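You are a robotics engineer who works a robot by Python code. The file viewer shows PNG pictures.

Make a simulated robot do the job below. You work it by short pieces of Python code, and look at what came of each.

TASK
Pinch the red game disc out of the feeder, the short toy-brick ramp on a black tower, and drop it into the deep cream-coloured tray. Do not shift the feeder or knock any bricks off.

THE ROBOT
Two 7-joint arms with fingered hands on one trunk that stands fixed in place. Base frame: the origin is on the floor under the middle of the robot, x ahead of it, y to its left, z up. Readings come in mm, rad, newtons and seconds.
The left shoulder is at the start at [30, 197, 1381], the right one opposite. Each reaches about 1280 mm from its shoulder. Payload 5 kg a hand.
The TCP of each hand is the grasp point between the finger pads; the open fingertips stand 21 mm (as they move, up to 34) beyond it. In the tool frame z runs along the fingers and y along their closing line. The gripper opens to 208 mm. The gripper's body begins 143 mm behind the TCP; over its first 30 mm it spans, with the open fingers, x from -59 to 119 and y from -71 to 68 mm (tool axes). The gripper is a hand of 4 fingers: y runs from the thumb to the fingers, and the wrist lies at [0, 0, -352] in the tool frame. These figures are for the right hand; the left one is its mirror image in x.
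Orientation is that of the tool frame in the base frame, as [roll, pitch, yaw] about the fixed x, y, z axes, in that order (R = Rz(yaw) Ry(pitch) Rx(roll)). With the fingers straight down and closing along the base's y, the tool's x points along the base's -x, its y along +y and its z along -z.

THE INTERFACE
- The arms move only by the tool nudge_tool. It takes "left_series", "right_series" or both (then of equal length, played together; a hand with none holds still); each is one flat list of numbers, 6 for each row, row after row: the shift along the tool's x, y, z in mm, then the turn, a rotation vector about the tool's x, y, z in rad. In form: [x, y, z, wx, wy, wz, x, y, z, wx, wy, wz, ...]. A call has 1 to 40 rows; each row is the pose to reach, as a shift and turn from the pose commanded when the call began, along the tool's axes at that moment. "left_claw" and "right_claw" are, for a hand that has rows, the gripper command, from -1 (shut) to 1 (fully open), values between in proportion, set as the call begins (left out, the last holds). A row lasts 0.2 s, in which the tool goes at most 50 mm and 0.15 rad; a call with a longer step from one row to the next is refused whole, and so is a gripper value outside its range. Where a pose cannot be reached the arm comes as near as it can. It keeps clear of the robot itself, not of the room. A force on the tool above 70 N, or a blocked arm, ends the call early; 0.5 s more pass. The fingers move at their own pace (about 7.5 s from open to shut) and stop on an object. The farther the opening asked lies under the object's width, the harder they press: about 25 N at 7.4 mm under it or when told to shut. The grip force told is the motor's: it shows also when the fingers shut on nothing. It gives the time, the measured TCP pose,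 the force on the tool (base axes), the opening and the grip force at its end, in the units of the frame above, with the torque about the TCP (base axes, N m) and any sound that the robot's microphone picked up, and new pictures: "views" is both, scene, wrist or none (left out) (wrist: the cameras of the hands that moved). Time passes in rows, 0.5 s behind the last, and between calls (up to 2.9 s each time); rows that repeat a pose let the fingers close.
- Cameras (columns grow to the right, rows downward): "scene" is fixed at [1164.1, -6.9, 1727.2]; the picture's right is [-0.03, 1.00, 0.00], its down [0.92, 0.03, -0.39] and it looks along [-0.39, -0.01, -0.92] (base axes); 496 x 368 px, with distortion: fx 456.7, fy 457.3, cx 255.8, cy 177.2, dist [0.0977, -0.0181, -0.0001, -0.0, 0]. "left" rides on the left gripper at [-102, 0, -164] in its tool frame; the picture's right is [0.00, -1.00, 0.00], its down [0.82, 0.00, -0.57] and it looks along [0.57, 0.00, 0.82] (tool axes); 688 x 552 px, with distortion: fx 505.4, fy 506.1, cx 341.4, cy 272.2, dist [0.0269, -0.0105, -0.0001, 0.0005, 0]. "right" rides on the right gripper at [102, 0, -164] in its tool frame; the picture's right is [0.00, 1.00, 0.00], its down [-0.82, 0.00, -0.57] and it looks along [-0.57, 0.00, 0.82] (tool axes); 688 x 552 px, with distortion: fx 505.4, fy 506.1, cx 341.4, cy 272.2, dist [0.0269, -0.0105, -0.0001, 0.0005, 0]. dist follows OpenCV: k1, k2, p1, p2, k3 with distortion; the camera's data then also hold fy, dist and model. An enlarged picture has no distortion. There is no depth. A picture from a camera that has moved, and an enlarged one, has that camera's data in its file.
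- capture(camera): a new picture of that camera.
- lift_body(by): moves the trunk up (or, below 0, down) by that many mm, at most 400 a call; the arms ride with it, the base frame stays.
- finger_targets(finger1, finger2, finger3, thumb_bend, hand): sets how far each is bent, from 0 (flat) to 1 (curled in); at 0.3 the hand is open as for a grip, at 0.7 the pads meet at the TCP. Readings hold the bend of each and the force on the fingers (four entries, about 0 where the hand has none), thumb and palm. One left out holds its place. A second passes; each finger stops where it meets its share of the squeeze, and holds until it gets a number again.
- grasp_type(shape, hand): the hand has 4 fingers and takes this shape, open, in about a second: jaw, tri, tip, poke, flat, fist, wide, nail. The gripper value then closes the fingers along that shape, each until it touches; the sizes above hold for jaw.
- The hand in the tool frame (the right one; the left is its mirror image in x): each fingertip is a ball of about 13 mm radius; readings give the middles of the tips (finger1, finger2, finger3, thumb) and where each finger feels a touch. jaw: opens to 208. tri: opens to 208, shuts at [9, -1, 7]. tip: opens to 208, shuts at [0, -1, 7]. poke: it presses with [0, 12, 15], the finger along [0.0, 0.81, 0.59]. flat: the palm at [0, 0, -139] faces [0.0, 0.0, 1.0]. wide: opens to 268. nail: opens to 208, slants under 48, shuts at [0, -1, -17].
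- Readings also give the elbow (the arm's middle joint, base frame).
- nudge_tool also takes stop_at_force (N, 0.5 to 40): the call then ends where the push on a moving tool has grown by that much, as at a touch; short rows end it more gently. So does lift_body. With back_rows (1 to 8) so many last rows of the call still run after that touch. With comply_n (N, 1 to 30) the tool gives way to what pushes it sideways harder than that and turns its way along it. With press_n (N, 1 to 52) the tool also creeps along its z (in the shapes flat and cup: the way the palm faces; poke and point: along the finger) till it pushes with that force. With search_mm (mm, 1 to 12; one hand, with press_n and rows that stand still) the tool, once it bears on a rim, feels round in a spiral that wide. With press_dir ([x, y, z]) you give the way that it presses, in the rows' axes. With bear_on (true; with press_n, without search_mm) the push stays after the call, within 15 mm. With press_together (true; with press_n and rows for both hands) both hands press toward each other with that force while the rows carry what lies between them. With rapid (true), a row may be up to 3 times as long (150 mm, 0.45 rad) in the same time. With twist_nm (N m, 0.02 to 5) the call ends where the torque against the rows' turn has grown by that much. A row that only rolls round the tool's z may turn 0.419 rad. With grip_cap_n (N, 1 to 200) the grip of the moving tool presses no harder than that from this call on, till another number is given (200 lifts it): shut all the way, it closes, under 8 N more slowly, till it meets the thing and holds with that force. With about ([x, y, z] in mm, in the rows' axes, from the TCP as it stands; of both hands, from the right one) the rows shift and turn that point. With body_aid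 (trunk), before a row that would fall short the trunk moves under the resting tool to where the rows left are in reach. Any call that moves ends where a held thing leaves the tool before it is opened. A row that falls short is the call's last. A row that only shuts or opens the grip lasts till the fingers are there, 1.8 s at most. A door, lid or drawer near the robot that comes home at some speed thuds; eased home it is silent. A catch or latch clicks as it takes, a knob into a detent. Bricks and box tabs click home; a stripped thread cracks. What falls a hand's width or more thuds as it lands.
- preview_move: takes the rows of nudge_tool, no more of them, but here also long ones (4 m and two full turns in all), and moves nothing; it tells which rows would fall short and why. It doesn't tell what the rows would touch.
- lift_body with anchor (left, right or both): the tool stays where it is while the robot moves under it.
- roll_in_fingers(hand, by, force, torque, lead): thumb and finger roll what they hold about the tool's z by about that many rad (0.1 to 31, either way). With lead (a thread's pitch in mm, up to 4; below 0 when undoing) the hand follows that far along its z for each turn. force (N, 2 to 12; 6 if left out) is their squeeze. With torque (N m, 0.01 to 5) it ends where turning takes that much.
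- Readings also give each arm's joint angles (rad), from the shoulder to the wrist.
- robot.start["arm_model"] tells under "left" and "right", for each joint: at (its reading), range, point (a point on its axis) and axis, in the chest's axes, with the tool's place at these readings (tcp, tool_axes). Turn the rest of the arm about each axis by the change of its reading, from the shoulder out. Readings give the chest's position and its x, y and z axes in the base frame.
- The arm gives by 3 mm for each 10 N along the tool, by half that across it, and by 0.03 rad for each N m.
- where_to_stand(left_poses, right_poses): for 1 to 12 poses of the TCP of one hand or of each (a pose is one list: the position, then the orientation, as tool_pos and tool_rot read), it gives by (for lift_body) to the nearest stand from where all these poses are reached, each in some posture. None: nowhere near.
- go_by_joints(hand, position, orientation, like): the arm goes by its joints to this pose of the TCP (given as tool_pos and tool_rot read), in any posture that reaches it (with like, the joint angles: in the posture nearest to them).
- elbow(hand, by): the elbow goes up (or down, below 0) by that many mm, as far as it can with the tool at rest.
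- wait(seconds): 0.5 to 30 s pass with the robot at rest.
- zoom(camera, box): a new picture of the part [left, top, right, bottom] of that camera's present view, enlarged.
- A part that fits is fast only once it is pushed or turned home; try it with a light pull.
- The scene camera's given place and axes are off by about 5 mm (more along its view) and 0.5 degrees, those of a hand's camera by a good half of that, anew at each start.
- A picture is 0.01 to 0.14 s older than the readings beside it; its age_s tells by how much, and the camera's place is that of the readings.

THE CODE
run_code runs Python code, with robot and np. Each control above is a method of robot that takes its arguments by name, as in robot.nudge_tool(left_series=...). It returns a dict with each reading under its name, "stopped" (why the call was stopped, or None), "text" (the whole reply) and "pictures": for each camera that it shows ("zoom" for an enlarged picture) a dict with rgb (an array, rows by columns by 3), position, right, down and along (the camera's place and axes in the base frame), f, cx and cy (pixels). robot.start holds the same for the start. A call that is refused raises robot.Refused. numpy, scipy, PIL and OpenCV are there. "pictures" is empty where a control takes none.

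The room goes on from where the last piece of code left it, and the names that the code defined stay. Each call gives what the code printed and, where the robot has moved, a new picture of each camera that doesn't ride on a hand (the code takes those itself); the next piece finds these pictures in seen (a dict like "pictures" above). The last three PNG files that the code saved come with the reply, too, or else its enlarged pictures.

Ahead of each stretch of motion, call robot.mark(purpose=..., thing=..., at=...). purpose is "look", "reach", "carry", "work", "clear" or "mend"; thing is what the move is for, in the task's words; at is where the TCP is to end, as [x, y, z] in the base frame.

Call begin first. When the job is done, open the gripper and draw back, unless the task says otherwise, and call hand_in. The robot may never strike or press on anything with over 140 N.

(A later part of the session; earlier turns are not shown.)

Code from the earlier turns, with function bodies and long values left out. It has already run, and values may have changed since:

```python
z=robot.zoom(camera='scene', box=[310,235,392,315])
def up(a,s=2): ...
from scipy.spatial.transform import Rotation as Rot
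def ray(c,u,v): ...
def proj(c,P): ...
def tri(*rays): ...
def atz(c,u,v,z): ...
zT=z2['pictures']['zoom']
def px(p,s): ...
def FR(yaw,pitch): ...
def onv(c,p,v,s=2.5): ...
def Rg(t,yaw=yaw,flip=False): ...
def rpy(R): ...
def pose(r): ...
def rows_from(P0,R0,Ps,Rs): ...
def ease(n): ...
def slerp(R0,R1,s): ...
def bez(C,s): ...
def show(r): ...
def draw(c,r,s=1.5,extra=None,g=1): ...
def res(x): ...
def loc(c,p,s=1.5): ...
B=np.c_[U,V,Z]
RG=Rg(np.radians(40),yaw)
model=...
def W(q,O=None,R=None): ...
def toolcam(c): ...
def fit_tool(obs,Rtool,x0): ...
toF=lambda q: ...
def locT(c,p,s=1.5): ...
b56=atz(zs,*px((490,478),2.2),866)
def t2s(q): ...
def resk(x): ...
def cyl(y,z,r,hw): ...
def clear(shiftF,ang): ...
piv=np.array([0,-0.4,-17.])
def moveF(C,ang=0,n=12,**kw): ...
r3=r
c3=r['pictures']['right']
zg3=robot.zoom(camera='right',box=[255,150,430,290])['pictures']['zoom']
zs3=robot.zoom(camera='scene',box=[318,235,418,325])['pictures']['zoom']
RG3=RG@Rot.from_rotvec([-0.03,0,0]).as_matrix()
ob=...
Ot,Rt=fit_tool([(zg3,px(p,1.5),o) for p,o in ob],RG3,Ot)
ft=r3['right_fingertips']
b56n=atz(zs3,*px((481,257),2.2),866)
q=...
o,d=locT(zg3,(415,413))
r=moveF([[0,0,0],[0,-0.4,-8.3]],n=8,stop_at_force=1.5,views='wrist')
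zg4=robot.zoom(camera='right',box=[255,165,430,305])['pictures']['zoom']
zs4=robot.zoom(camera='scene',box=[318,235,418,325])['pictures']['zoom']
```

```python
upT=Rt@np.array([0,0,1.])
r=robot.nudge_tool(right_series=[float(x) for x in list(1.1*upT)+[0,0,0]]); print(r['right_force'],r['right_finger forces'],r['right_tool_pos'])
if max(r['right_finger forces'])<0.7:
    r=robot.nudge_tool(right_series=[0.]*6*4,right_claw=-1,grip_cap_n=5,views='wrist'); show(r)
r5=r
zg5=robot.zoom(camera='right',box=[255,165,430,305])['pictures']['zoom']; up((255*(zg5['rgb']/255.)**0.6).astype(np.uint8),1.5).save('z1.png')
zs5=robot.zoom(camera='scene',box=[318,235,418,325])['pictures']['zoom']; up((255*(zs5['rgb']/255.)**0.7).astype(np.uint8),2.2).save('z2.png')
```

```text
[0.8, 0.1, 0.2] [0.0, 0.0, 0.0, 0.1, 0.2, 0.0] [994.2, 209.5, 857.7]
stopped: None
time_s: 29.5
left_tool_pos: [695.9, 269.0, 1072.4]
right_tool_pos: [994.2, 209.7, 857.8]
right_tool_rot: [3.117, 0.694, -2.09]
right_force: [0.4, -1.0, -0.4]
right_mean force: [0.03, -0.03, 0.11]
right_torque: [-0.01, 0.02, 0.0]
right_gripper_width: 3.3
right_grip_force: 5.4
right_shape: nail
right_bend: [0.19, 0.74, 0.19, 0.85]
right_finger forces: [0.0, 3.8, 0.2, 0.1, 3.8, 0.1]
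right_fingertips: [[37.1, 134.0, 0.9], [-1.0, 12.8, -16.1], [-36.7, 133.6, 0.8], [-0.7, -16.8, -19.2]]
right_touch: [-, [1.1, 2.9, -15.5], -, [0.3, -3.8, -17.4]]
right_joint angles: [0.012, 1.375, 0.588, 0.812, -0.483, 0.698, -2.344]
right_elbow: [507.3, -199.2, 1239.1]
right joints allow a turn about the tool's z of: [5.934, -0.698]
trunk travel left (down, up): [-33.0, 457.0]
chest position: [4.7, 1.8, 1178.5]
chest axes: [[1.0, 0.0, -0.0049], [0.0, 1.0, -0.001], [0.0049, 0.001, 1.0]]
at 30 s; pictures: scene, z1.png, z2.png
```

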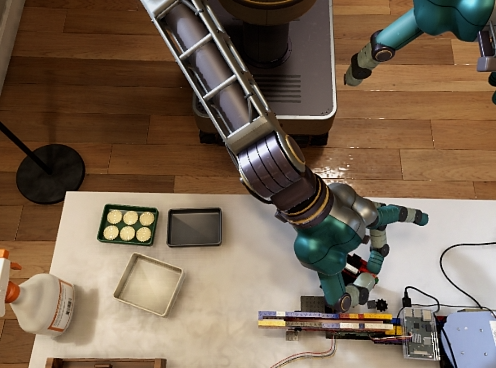

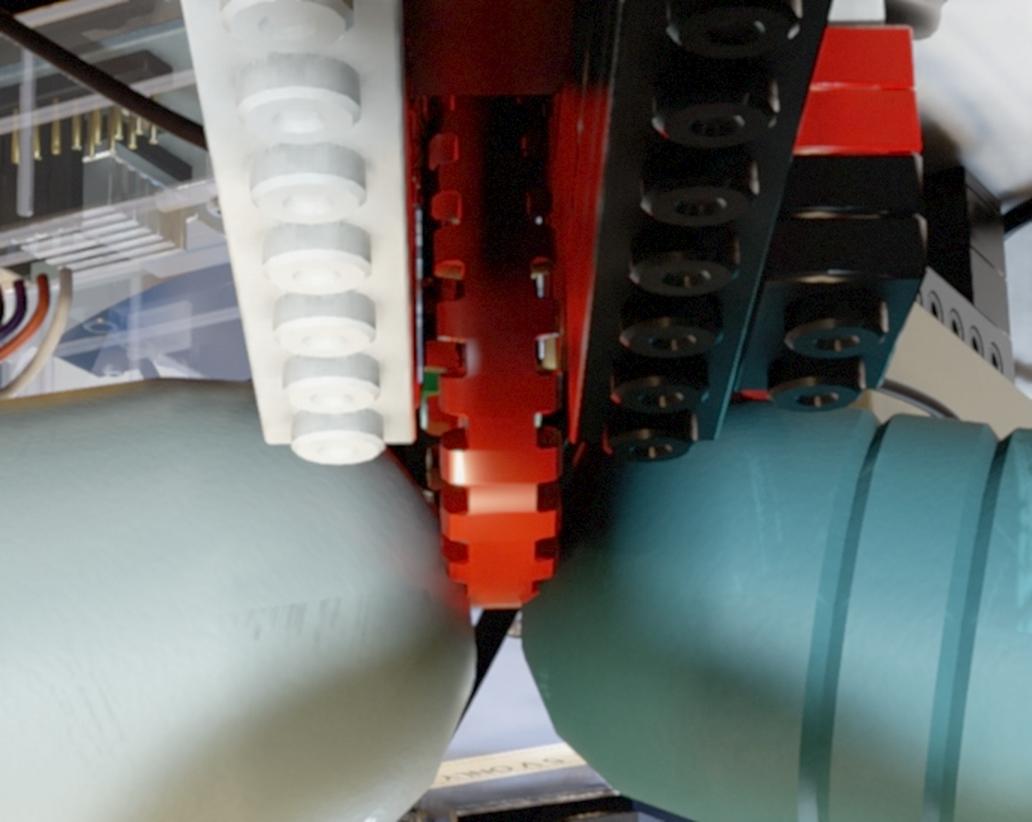

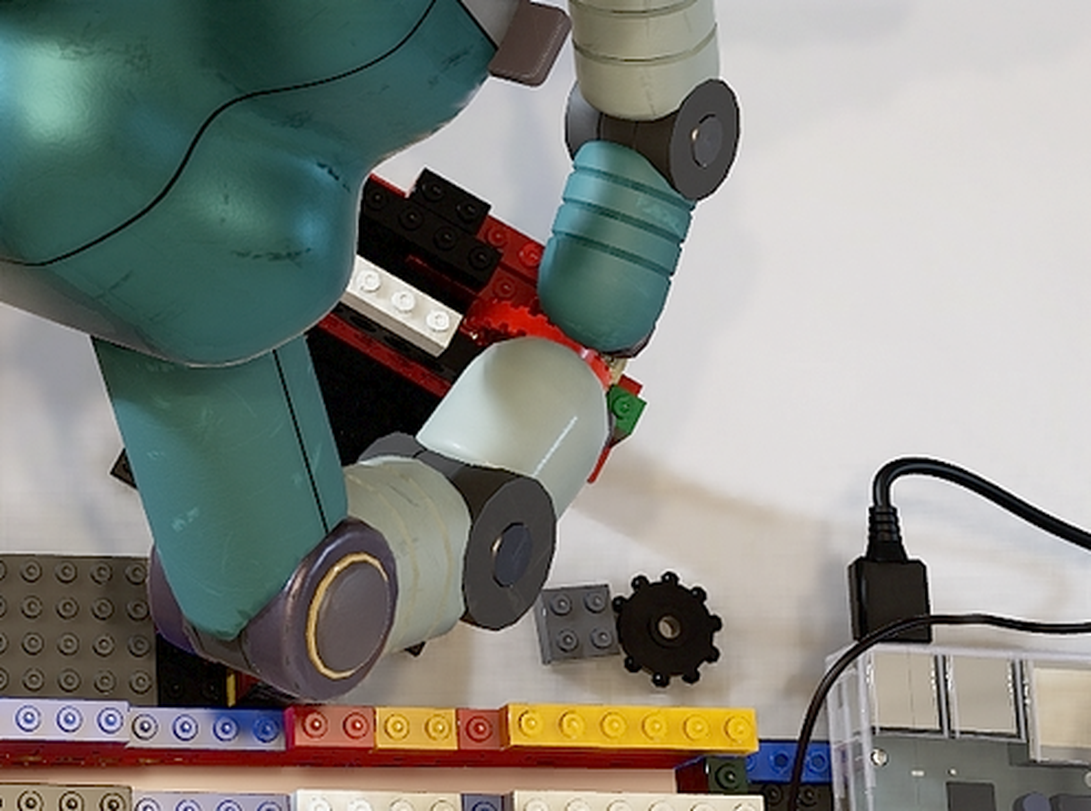

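```python
robot.mark(purpose='carry',thing='red game disc',at=[1008.0,-228.0,790.0])
rows=[]
for h in (1.5,5,10,16,23,31,39,46,50): rows+=list(h*upT)+[0,0,0]
r=robot.nudge_tool(right_series=[float(x) for x in rows],views='wrist'); show(r)
r6=r
zg6=robot.zoom(camera='right',box=[195,70,495,310])['pictures']['zoom']; up((255*(zg6['rgb']/255.)**0.7).astype(np.uint8),1.5).save('z1.png')
zs6=robot.zoom(camera='scene',box=[318,235,418,325])['pictures']['zoom']; up((255*(zs6['rgb']/255.)**0.7).astype(np.uint8),2.2).save('z2.png')
zb=robot.zoom(camera='scene',box=[0,200,225,367])['pictures']['zoom']; up(zb['rgb'],2).save('z3.png')
```

```text
stopped: None
time_s: 31.7
left_tool_pos: [695.8, 268.9, 1072.5]
right_tool_pos: [992.4, 210.0, 907.3]
right_tool_rot: [3.117, 0.694, -2.09]
right_force: [-0.7, -0.5, 0.6]
right_torque: [0.03, 0.05, 0.02]
right_gripper_width: 3.3
right_grip_force: 5.3
right_shape: nail
right_bend: [0.21, 0.74, 0.21, 0.85]
right_finger forces: [0.0, 3.9, 0.0, 0.1, 3.8, 0.0]
right_fingertips: [[36.7, 131.4, 1.5], [-1.0, 12.8, -16.1], [-36.8, 132.1, 2.1], [-0.7, -16.8, -19.2]]
right_touch: [-, [-0.2, 3.3, -16.6], -, [0.6, -4.1, -16.7]]
right_joint angles: [-0.005, 1.316, 0.59, 0.822, -0.476, 0.74, -2.314]
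right_elbow: [502.2, -202.1, 1271.0]
right joints allow a turn about the tool's z of: [5.934, -0.698]
trunk travel left (down, up): [-33.0, 457.0]
chest position: [4.7, 1.8, 1178.5]
chest axes: [[1.0, 0.0, -0.0049], [0.0, 1.0, -0.001], [0.0049, 0.001, 1.0]]
at 32 s; pictures: scene, z1.png, z2.png, z3.png
```

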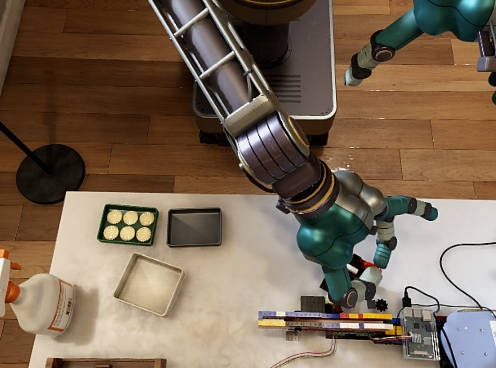

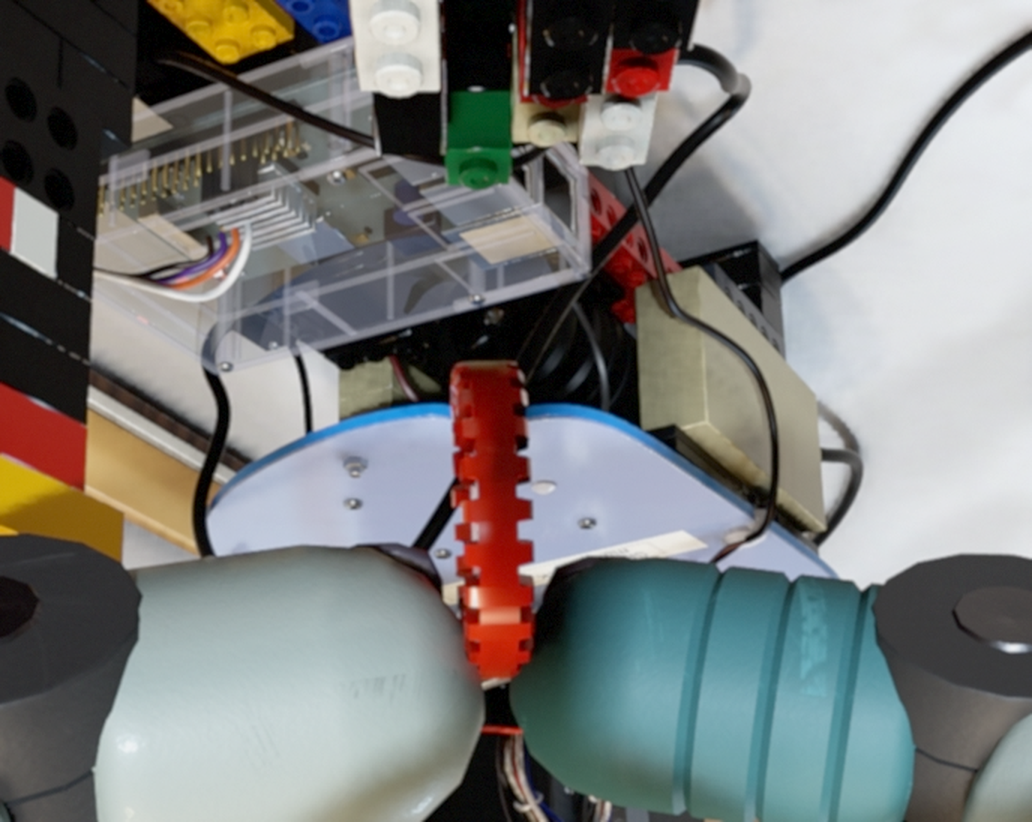

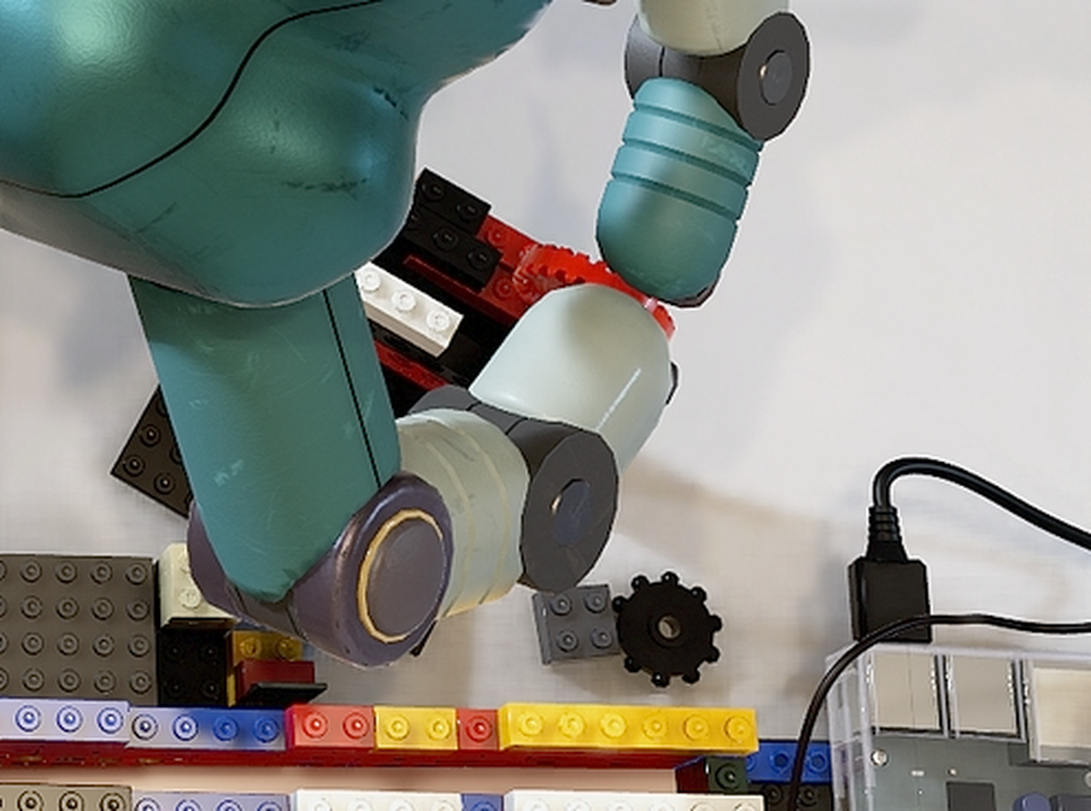

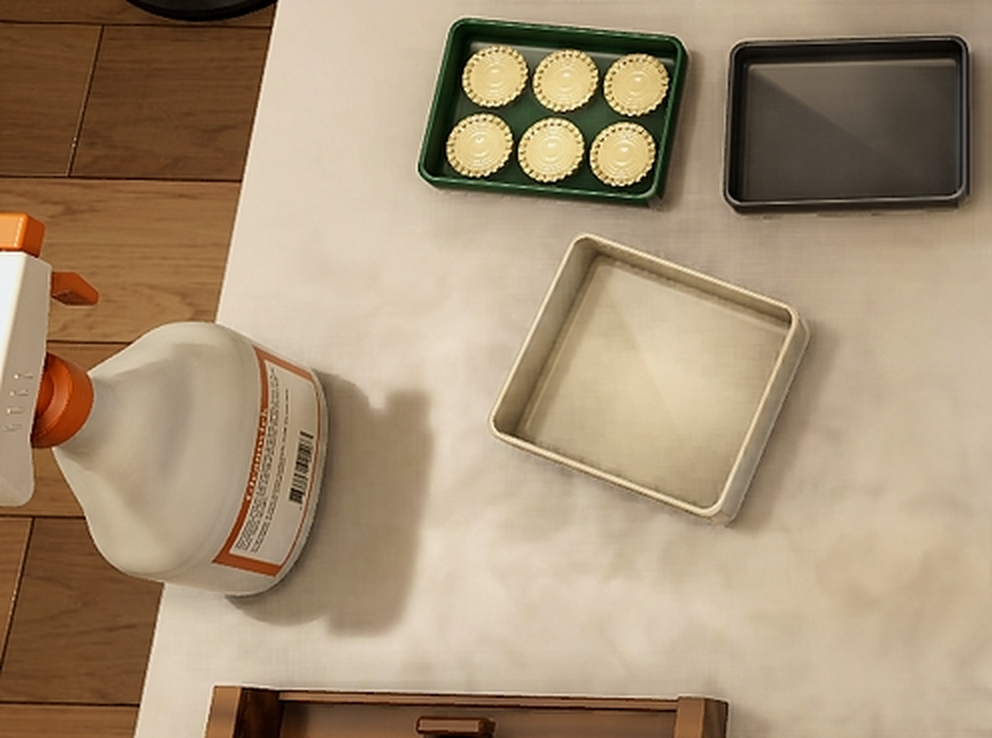

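```python
P0,R0=pose(r6)
RT=Rg(np.radians(30),0.17)
pin0=P0+R0@piv; pinT=np.array([1004,-230,802.])
C=[pin0,pin0+[-15,-90,30],pinT+[-8,70,150],pinT+[0,0,70],pinT]
ss=ease(28)
Rs=[slerp(R0,RT,min(1,s*1.0)) for s in ss]; Ps=[bez(C,s)-R@piv for s,R in zip(ss,Rs)]
for P,R in list(zip(Ps,Rs))[::3]: print(P+R@piv,'idle',P+R@[37,132,2],'knuckle',P+R@[0,-52,-27])
rows=rows_from(P0,R0,Ps,Rs)
t=robot.preview_move(right_series=rows)['text']; print(t); assert 'every row' in t
robot.mark(purpose='carry',thing='red game disc',at=[float(x) for x in Ps[-1]])
r=robot.nudge_tool(right_series=rows,views='wrist'); show(r)
r7=r; up(r['pictures']['right']['rgb'],1.5).save('r.png')
zb=robot.zoom(camera='scene',box=[70,200,260,340])['pictures']['zoom']; up(zb['rgb'],2).save('z3.png')
```

```text
[987.499 198.802 920.802] idle [863.208 249.155 885.078] knuckle [1029.629  168.1    927.504]
[985.065 177.157 926.447] idle [862.983 232.98  891.24 ] knuckle [1025.781  144.583  933.058]
[983.171 123.02  934.226] idle [866.126 189.21  899.889] knuckle [1020.881   86.988  940.723]
[984.88   37.336 936.645] idle [876.032 116.653 903.169] knuckle [1018.092   -2.884  943.117]
[990.068 -60.966 926.802] idle [892.488  32.058 893.866] knuckle [1017.552 -105.275  933.425]
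[ 996.249 -145.444  902.626] idle [912.17  -40.045 869.739] knuckle [1017.297 -193.097  909.605]
[1000.947 -199.367  868.962] idle [931.017 -84.216 835.648] knuckle [1015.588 -249.287  876.453]
[1003.295 -223.387  835.322] idle [ 946.098 -101.603  801.307] knuckle [1012.396 -274.524  843.365]
[1003.95  -229.554  811.004] idle [ 955.877 -104.069  776.329] knuckle [1009.192 -281.159  819.488]
[1004. -230.  802.] idle [ 959.382 -103.322  767.046] knuckle [1007.802 -281.702  810.66 ]
every row is in reach
right fingertips at the last pose, as now bent (base frame): [[962.0, -104.0, 765.0], [1006.0, -217.0, 799.0], [1026.0, -93.0, 802.0], [1009.0, -247.0, 801.0]]
stopped: None
time_s: 37.8
left_tool_pos: [697.2, 266.3, 1072.3]
right_tool_pos: [1016.6, -229.8, 784.3]
right_tool_rot: [3.13, 0.526, -2.972]
right_force: [0.6, 0.6, -0.7]
right_torque: [0.0, 0.02, 0.02]
right_gripper_width: 3.3
right_grip_force: 4.5
right_shape: nail
right_bend: [0.21, 0.74, 0.21, 0.85]
right_finger forces: [0.0, 3.8, 0.0, 0.0, 3.6, 0.0]
right_fingertips: [[36.7, 131.4, 1.5], [-1.0, 12.8, -16.1], [-36.8, 132.1, 2.1], [-0.7, -16.8, -19.2]]
right_touch: [-, [1.0, 2.8, -16.5], -, [1.1, -3.3, -17.0]]
right_joint angles: [0.133, 1.08, 0.035, 1.173, -0.494, 0.375, -1.548]
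right_elbow: [468.9, -312.9, 1338.9]
right joints allow a turn about the tool's z of: [5.585, -1.745]
trunk travel left (down, up): [-33.0, 457.0]
chest position: [6.8, 0.2, 1179.4]
chest axes: [[1.0, 0.0, -0.0048], [0.0, 1.0, 0.0], [0.0048, 0.0, 1.0]]
at 38 s; pictures: scene, r.png, z3.png
```

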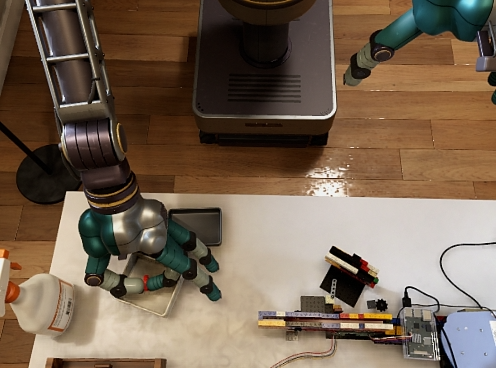

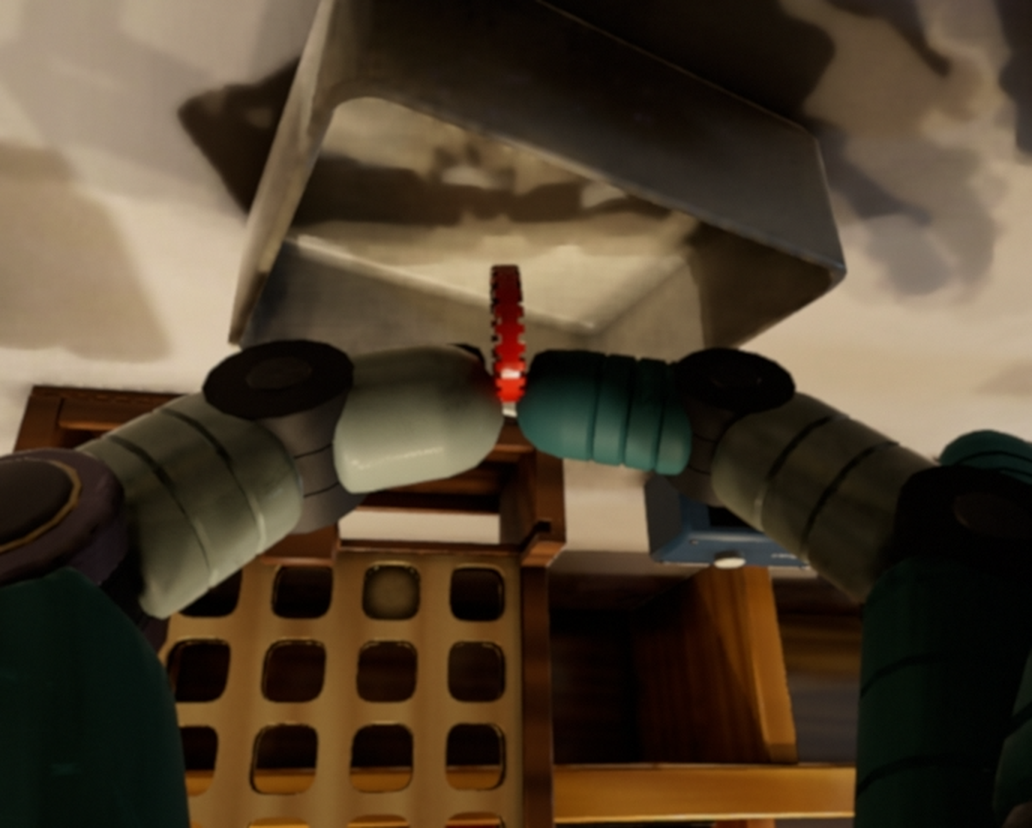

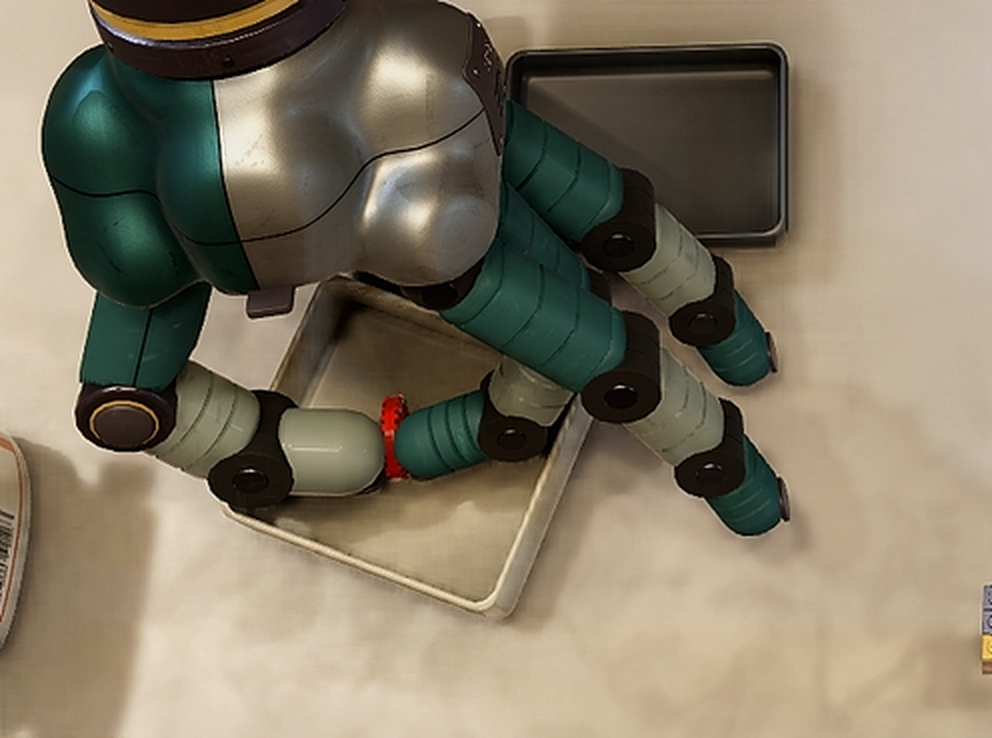

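```python
P0,R0=pose(r7)
PE=np.array([850,-205,965.])
robot.mark(purpose='clear',thing='red game disc',at=[float(x) for x in PE])
rows=rows_from(P0,R0,[bez([P0,P0+[-10,0,130],PE],s) for s in ease(18)],[R0]*18)
t=robot.preview_move(right_series=rows)['text']; print(t); assert 'every row' in t
r=robot.nudge_tool(right_series=[0.]*6,right_claw=20/104-1); print(r['stopped'],r['right_gripper_width'],r['right_finger forces'],r['text'].split('\n')[-1])
assert r['right_gripper_width']>12
r=robot.nudge_tool(right_series=rows,right_claw=1,views='wrist'); show(r)
up(r['pictures']['right']['rgb'],1.3).save('r.png')
ze=robot.zoom(camera='scene', box=[85,190,245,330])['pictures']['zoom']; up(np.hstack([zT['rgb'],ze['rgb']]),1.4).save('z2.png')
zf_=robot.zoom(camera='scene', box=[310,235,392,315])['pictures']['zoom']; up(np.hstack([z['pictures']['zoom']['rgb'],zf_['rgb']]),1.5).save('z1.png')
```

```text
every row is in reach
right fingertips at the last pose, as now bent (base frame): [[796.0, -78.0, 946.0], [839.0, -191.0, 979.0], [859.0, -67.0, 983.0], [843.0, -221.0, 982.0]]
None 19.3 [0.0, 0.1, 0.1, 0.0, 0.0, 0.0] chest axes: [[1.0, 0.0, -0.0048], [0.0, 1.0, 0.0], [0.0048, 0.0, 1.0]]
stopped: None
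time_s: 43.2
left_tool_pos: [697.1, 266.5, 1072.0]
right_tool_pos: [848.2, -203.7, 965.4]
right_tool_rot: [3.132, 0.526, -2.972]
right_force: [0.4, -0.6, -0.1]
right_torque: [0.02, 0.04, 0.03]
right_gripper_width: 207.9
right_grip_force: 0.0
right_shape: nail
right_bend: [0.0, 0.3, 0.0, 0.3]
right_finger forces: [0.1, 0.1, 0.1, 0.0, 0.1, 0.1]
right_fingertips: [[36.5, 162.5, -17.1], [0.6, 117.5, 7.7], [-36.6, 163.0, -17.6], [0.0, -118.3, 5.7]]
right_joint angles: [-0.084, 0.569, -0.12, 1.78, -0.504, 0.298, -1.393]
right_elbow: [324.2, -307.8, 1544.1]
right joints allow a turn about the tool's z of: [5.76, -2.094]
trunk travel left (down, up): [-33.0, 457.0]
chest position: [4.9, 1.1, 1179.6]
chest axes: [[1.0, 0.0, -0.0042], [0.0, 1.0, -0.0001], [0.0042, 0.0001, 1.0]]
at 43 s; pictures: scene, r.png, z2.png, z1.png
```

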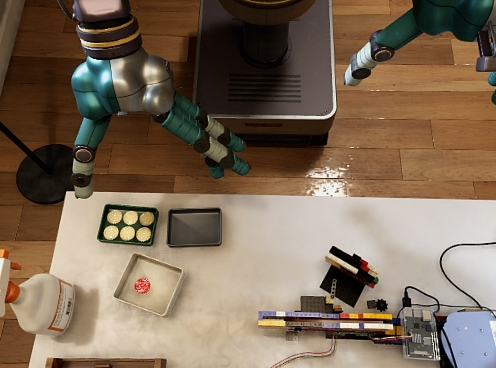

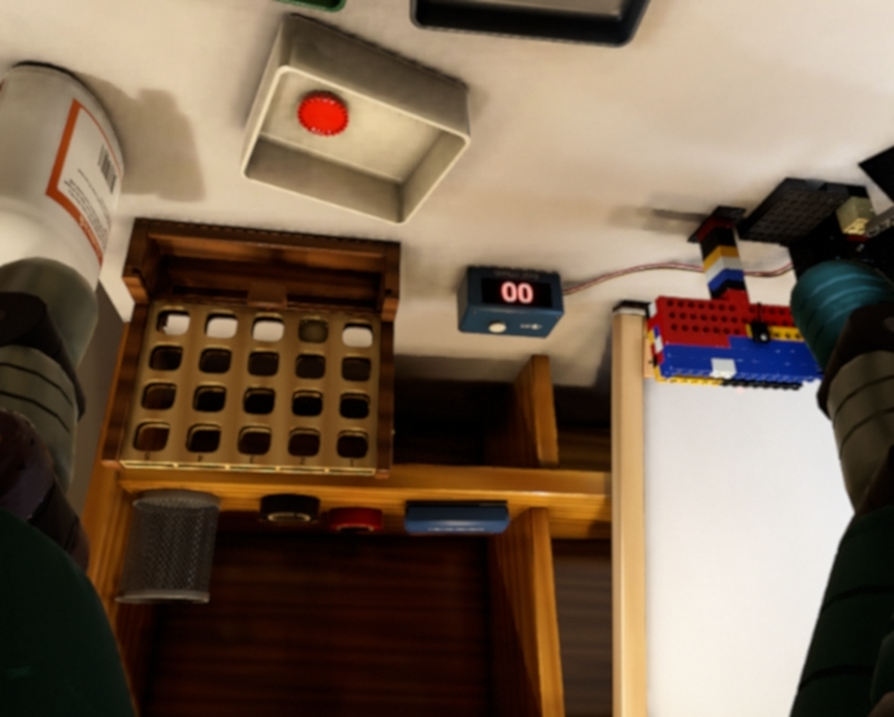

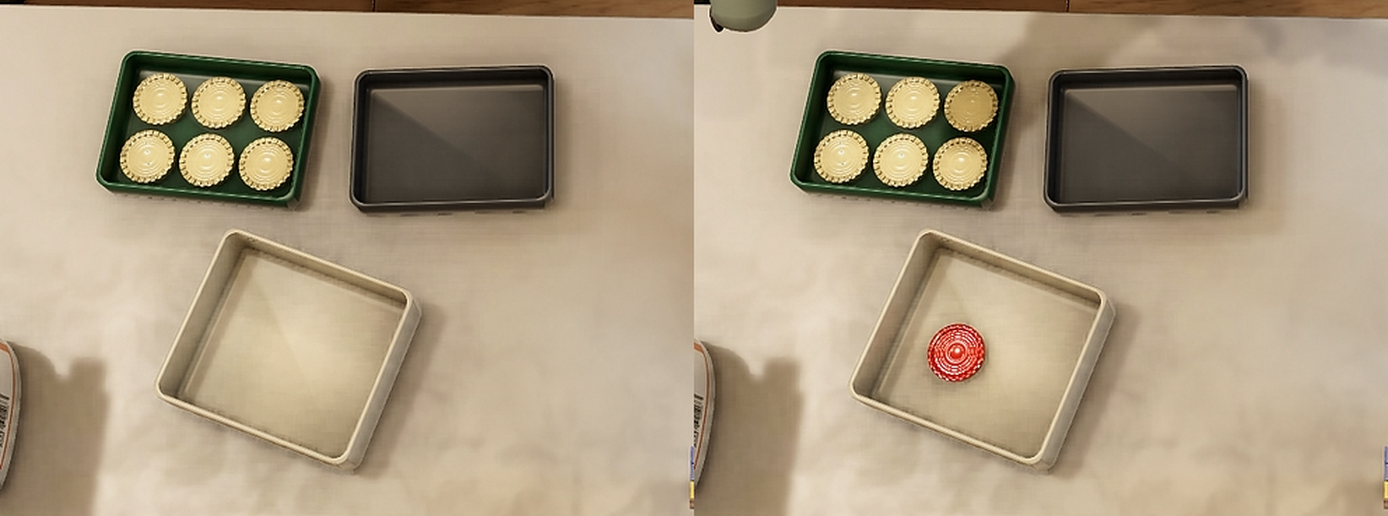

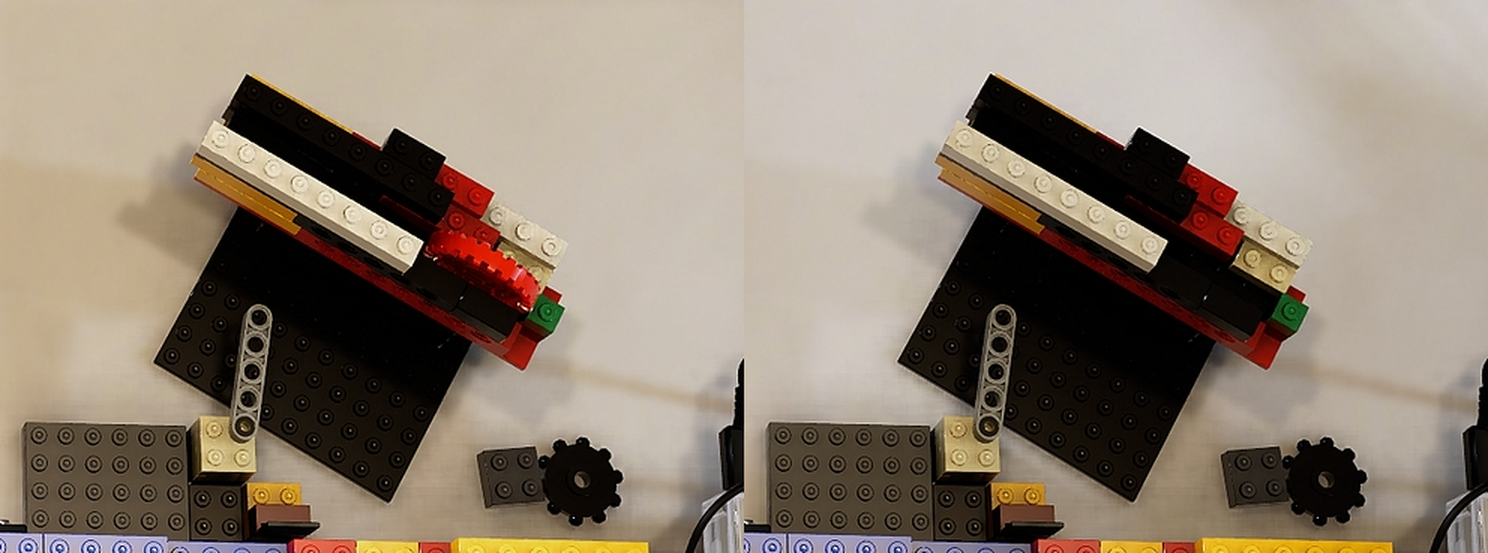

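Request:
hand_in()

```text
Handed in.
```

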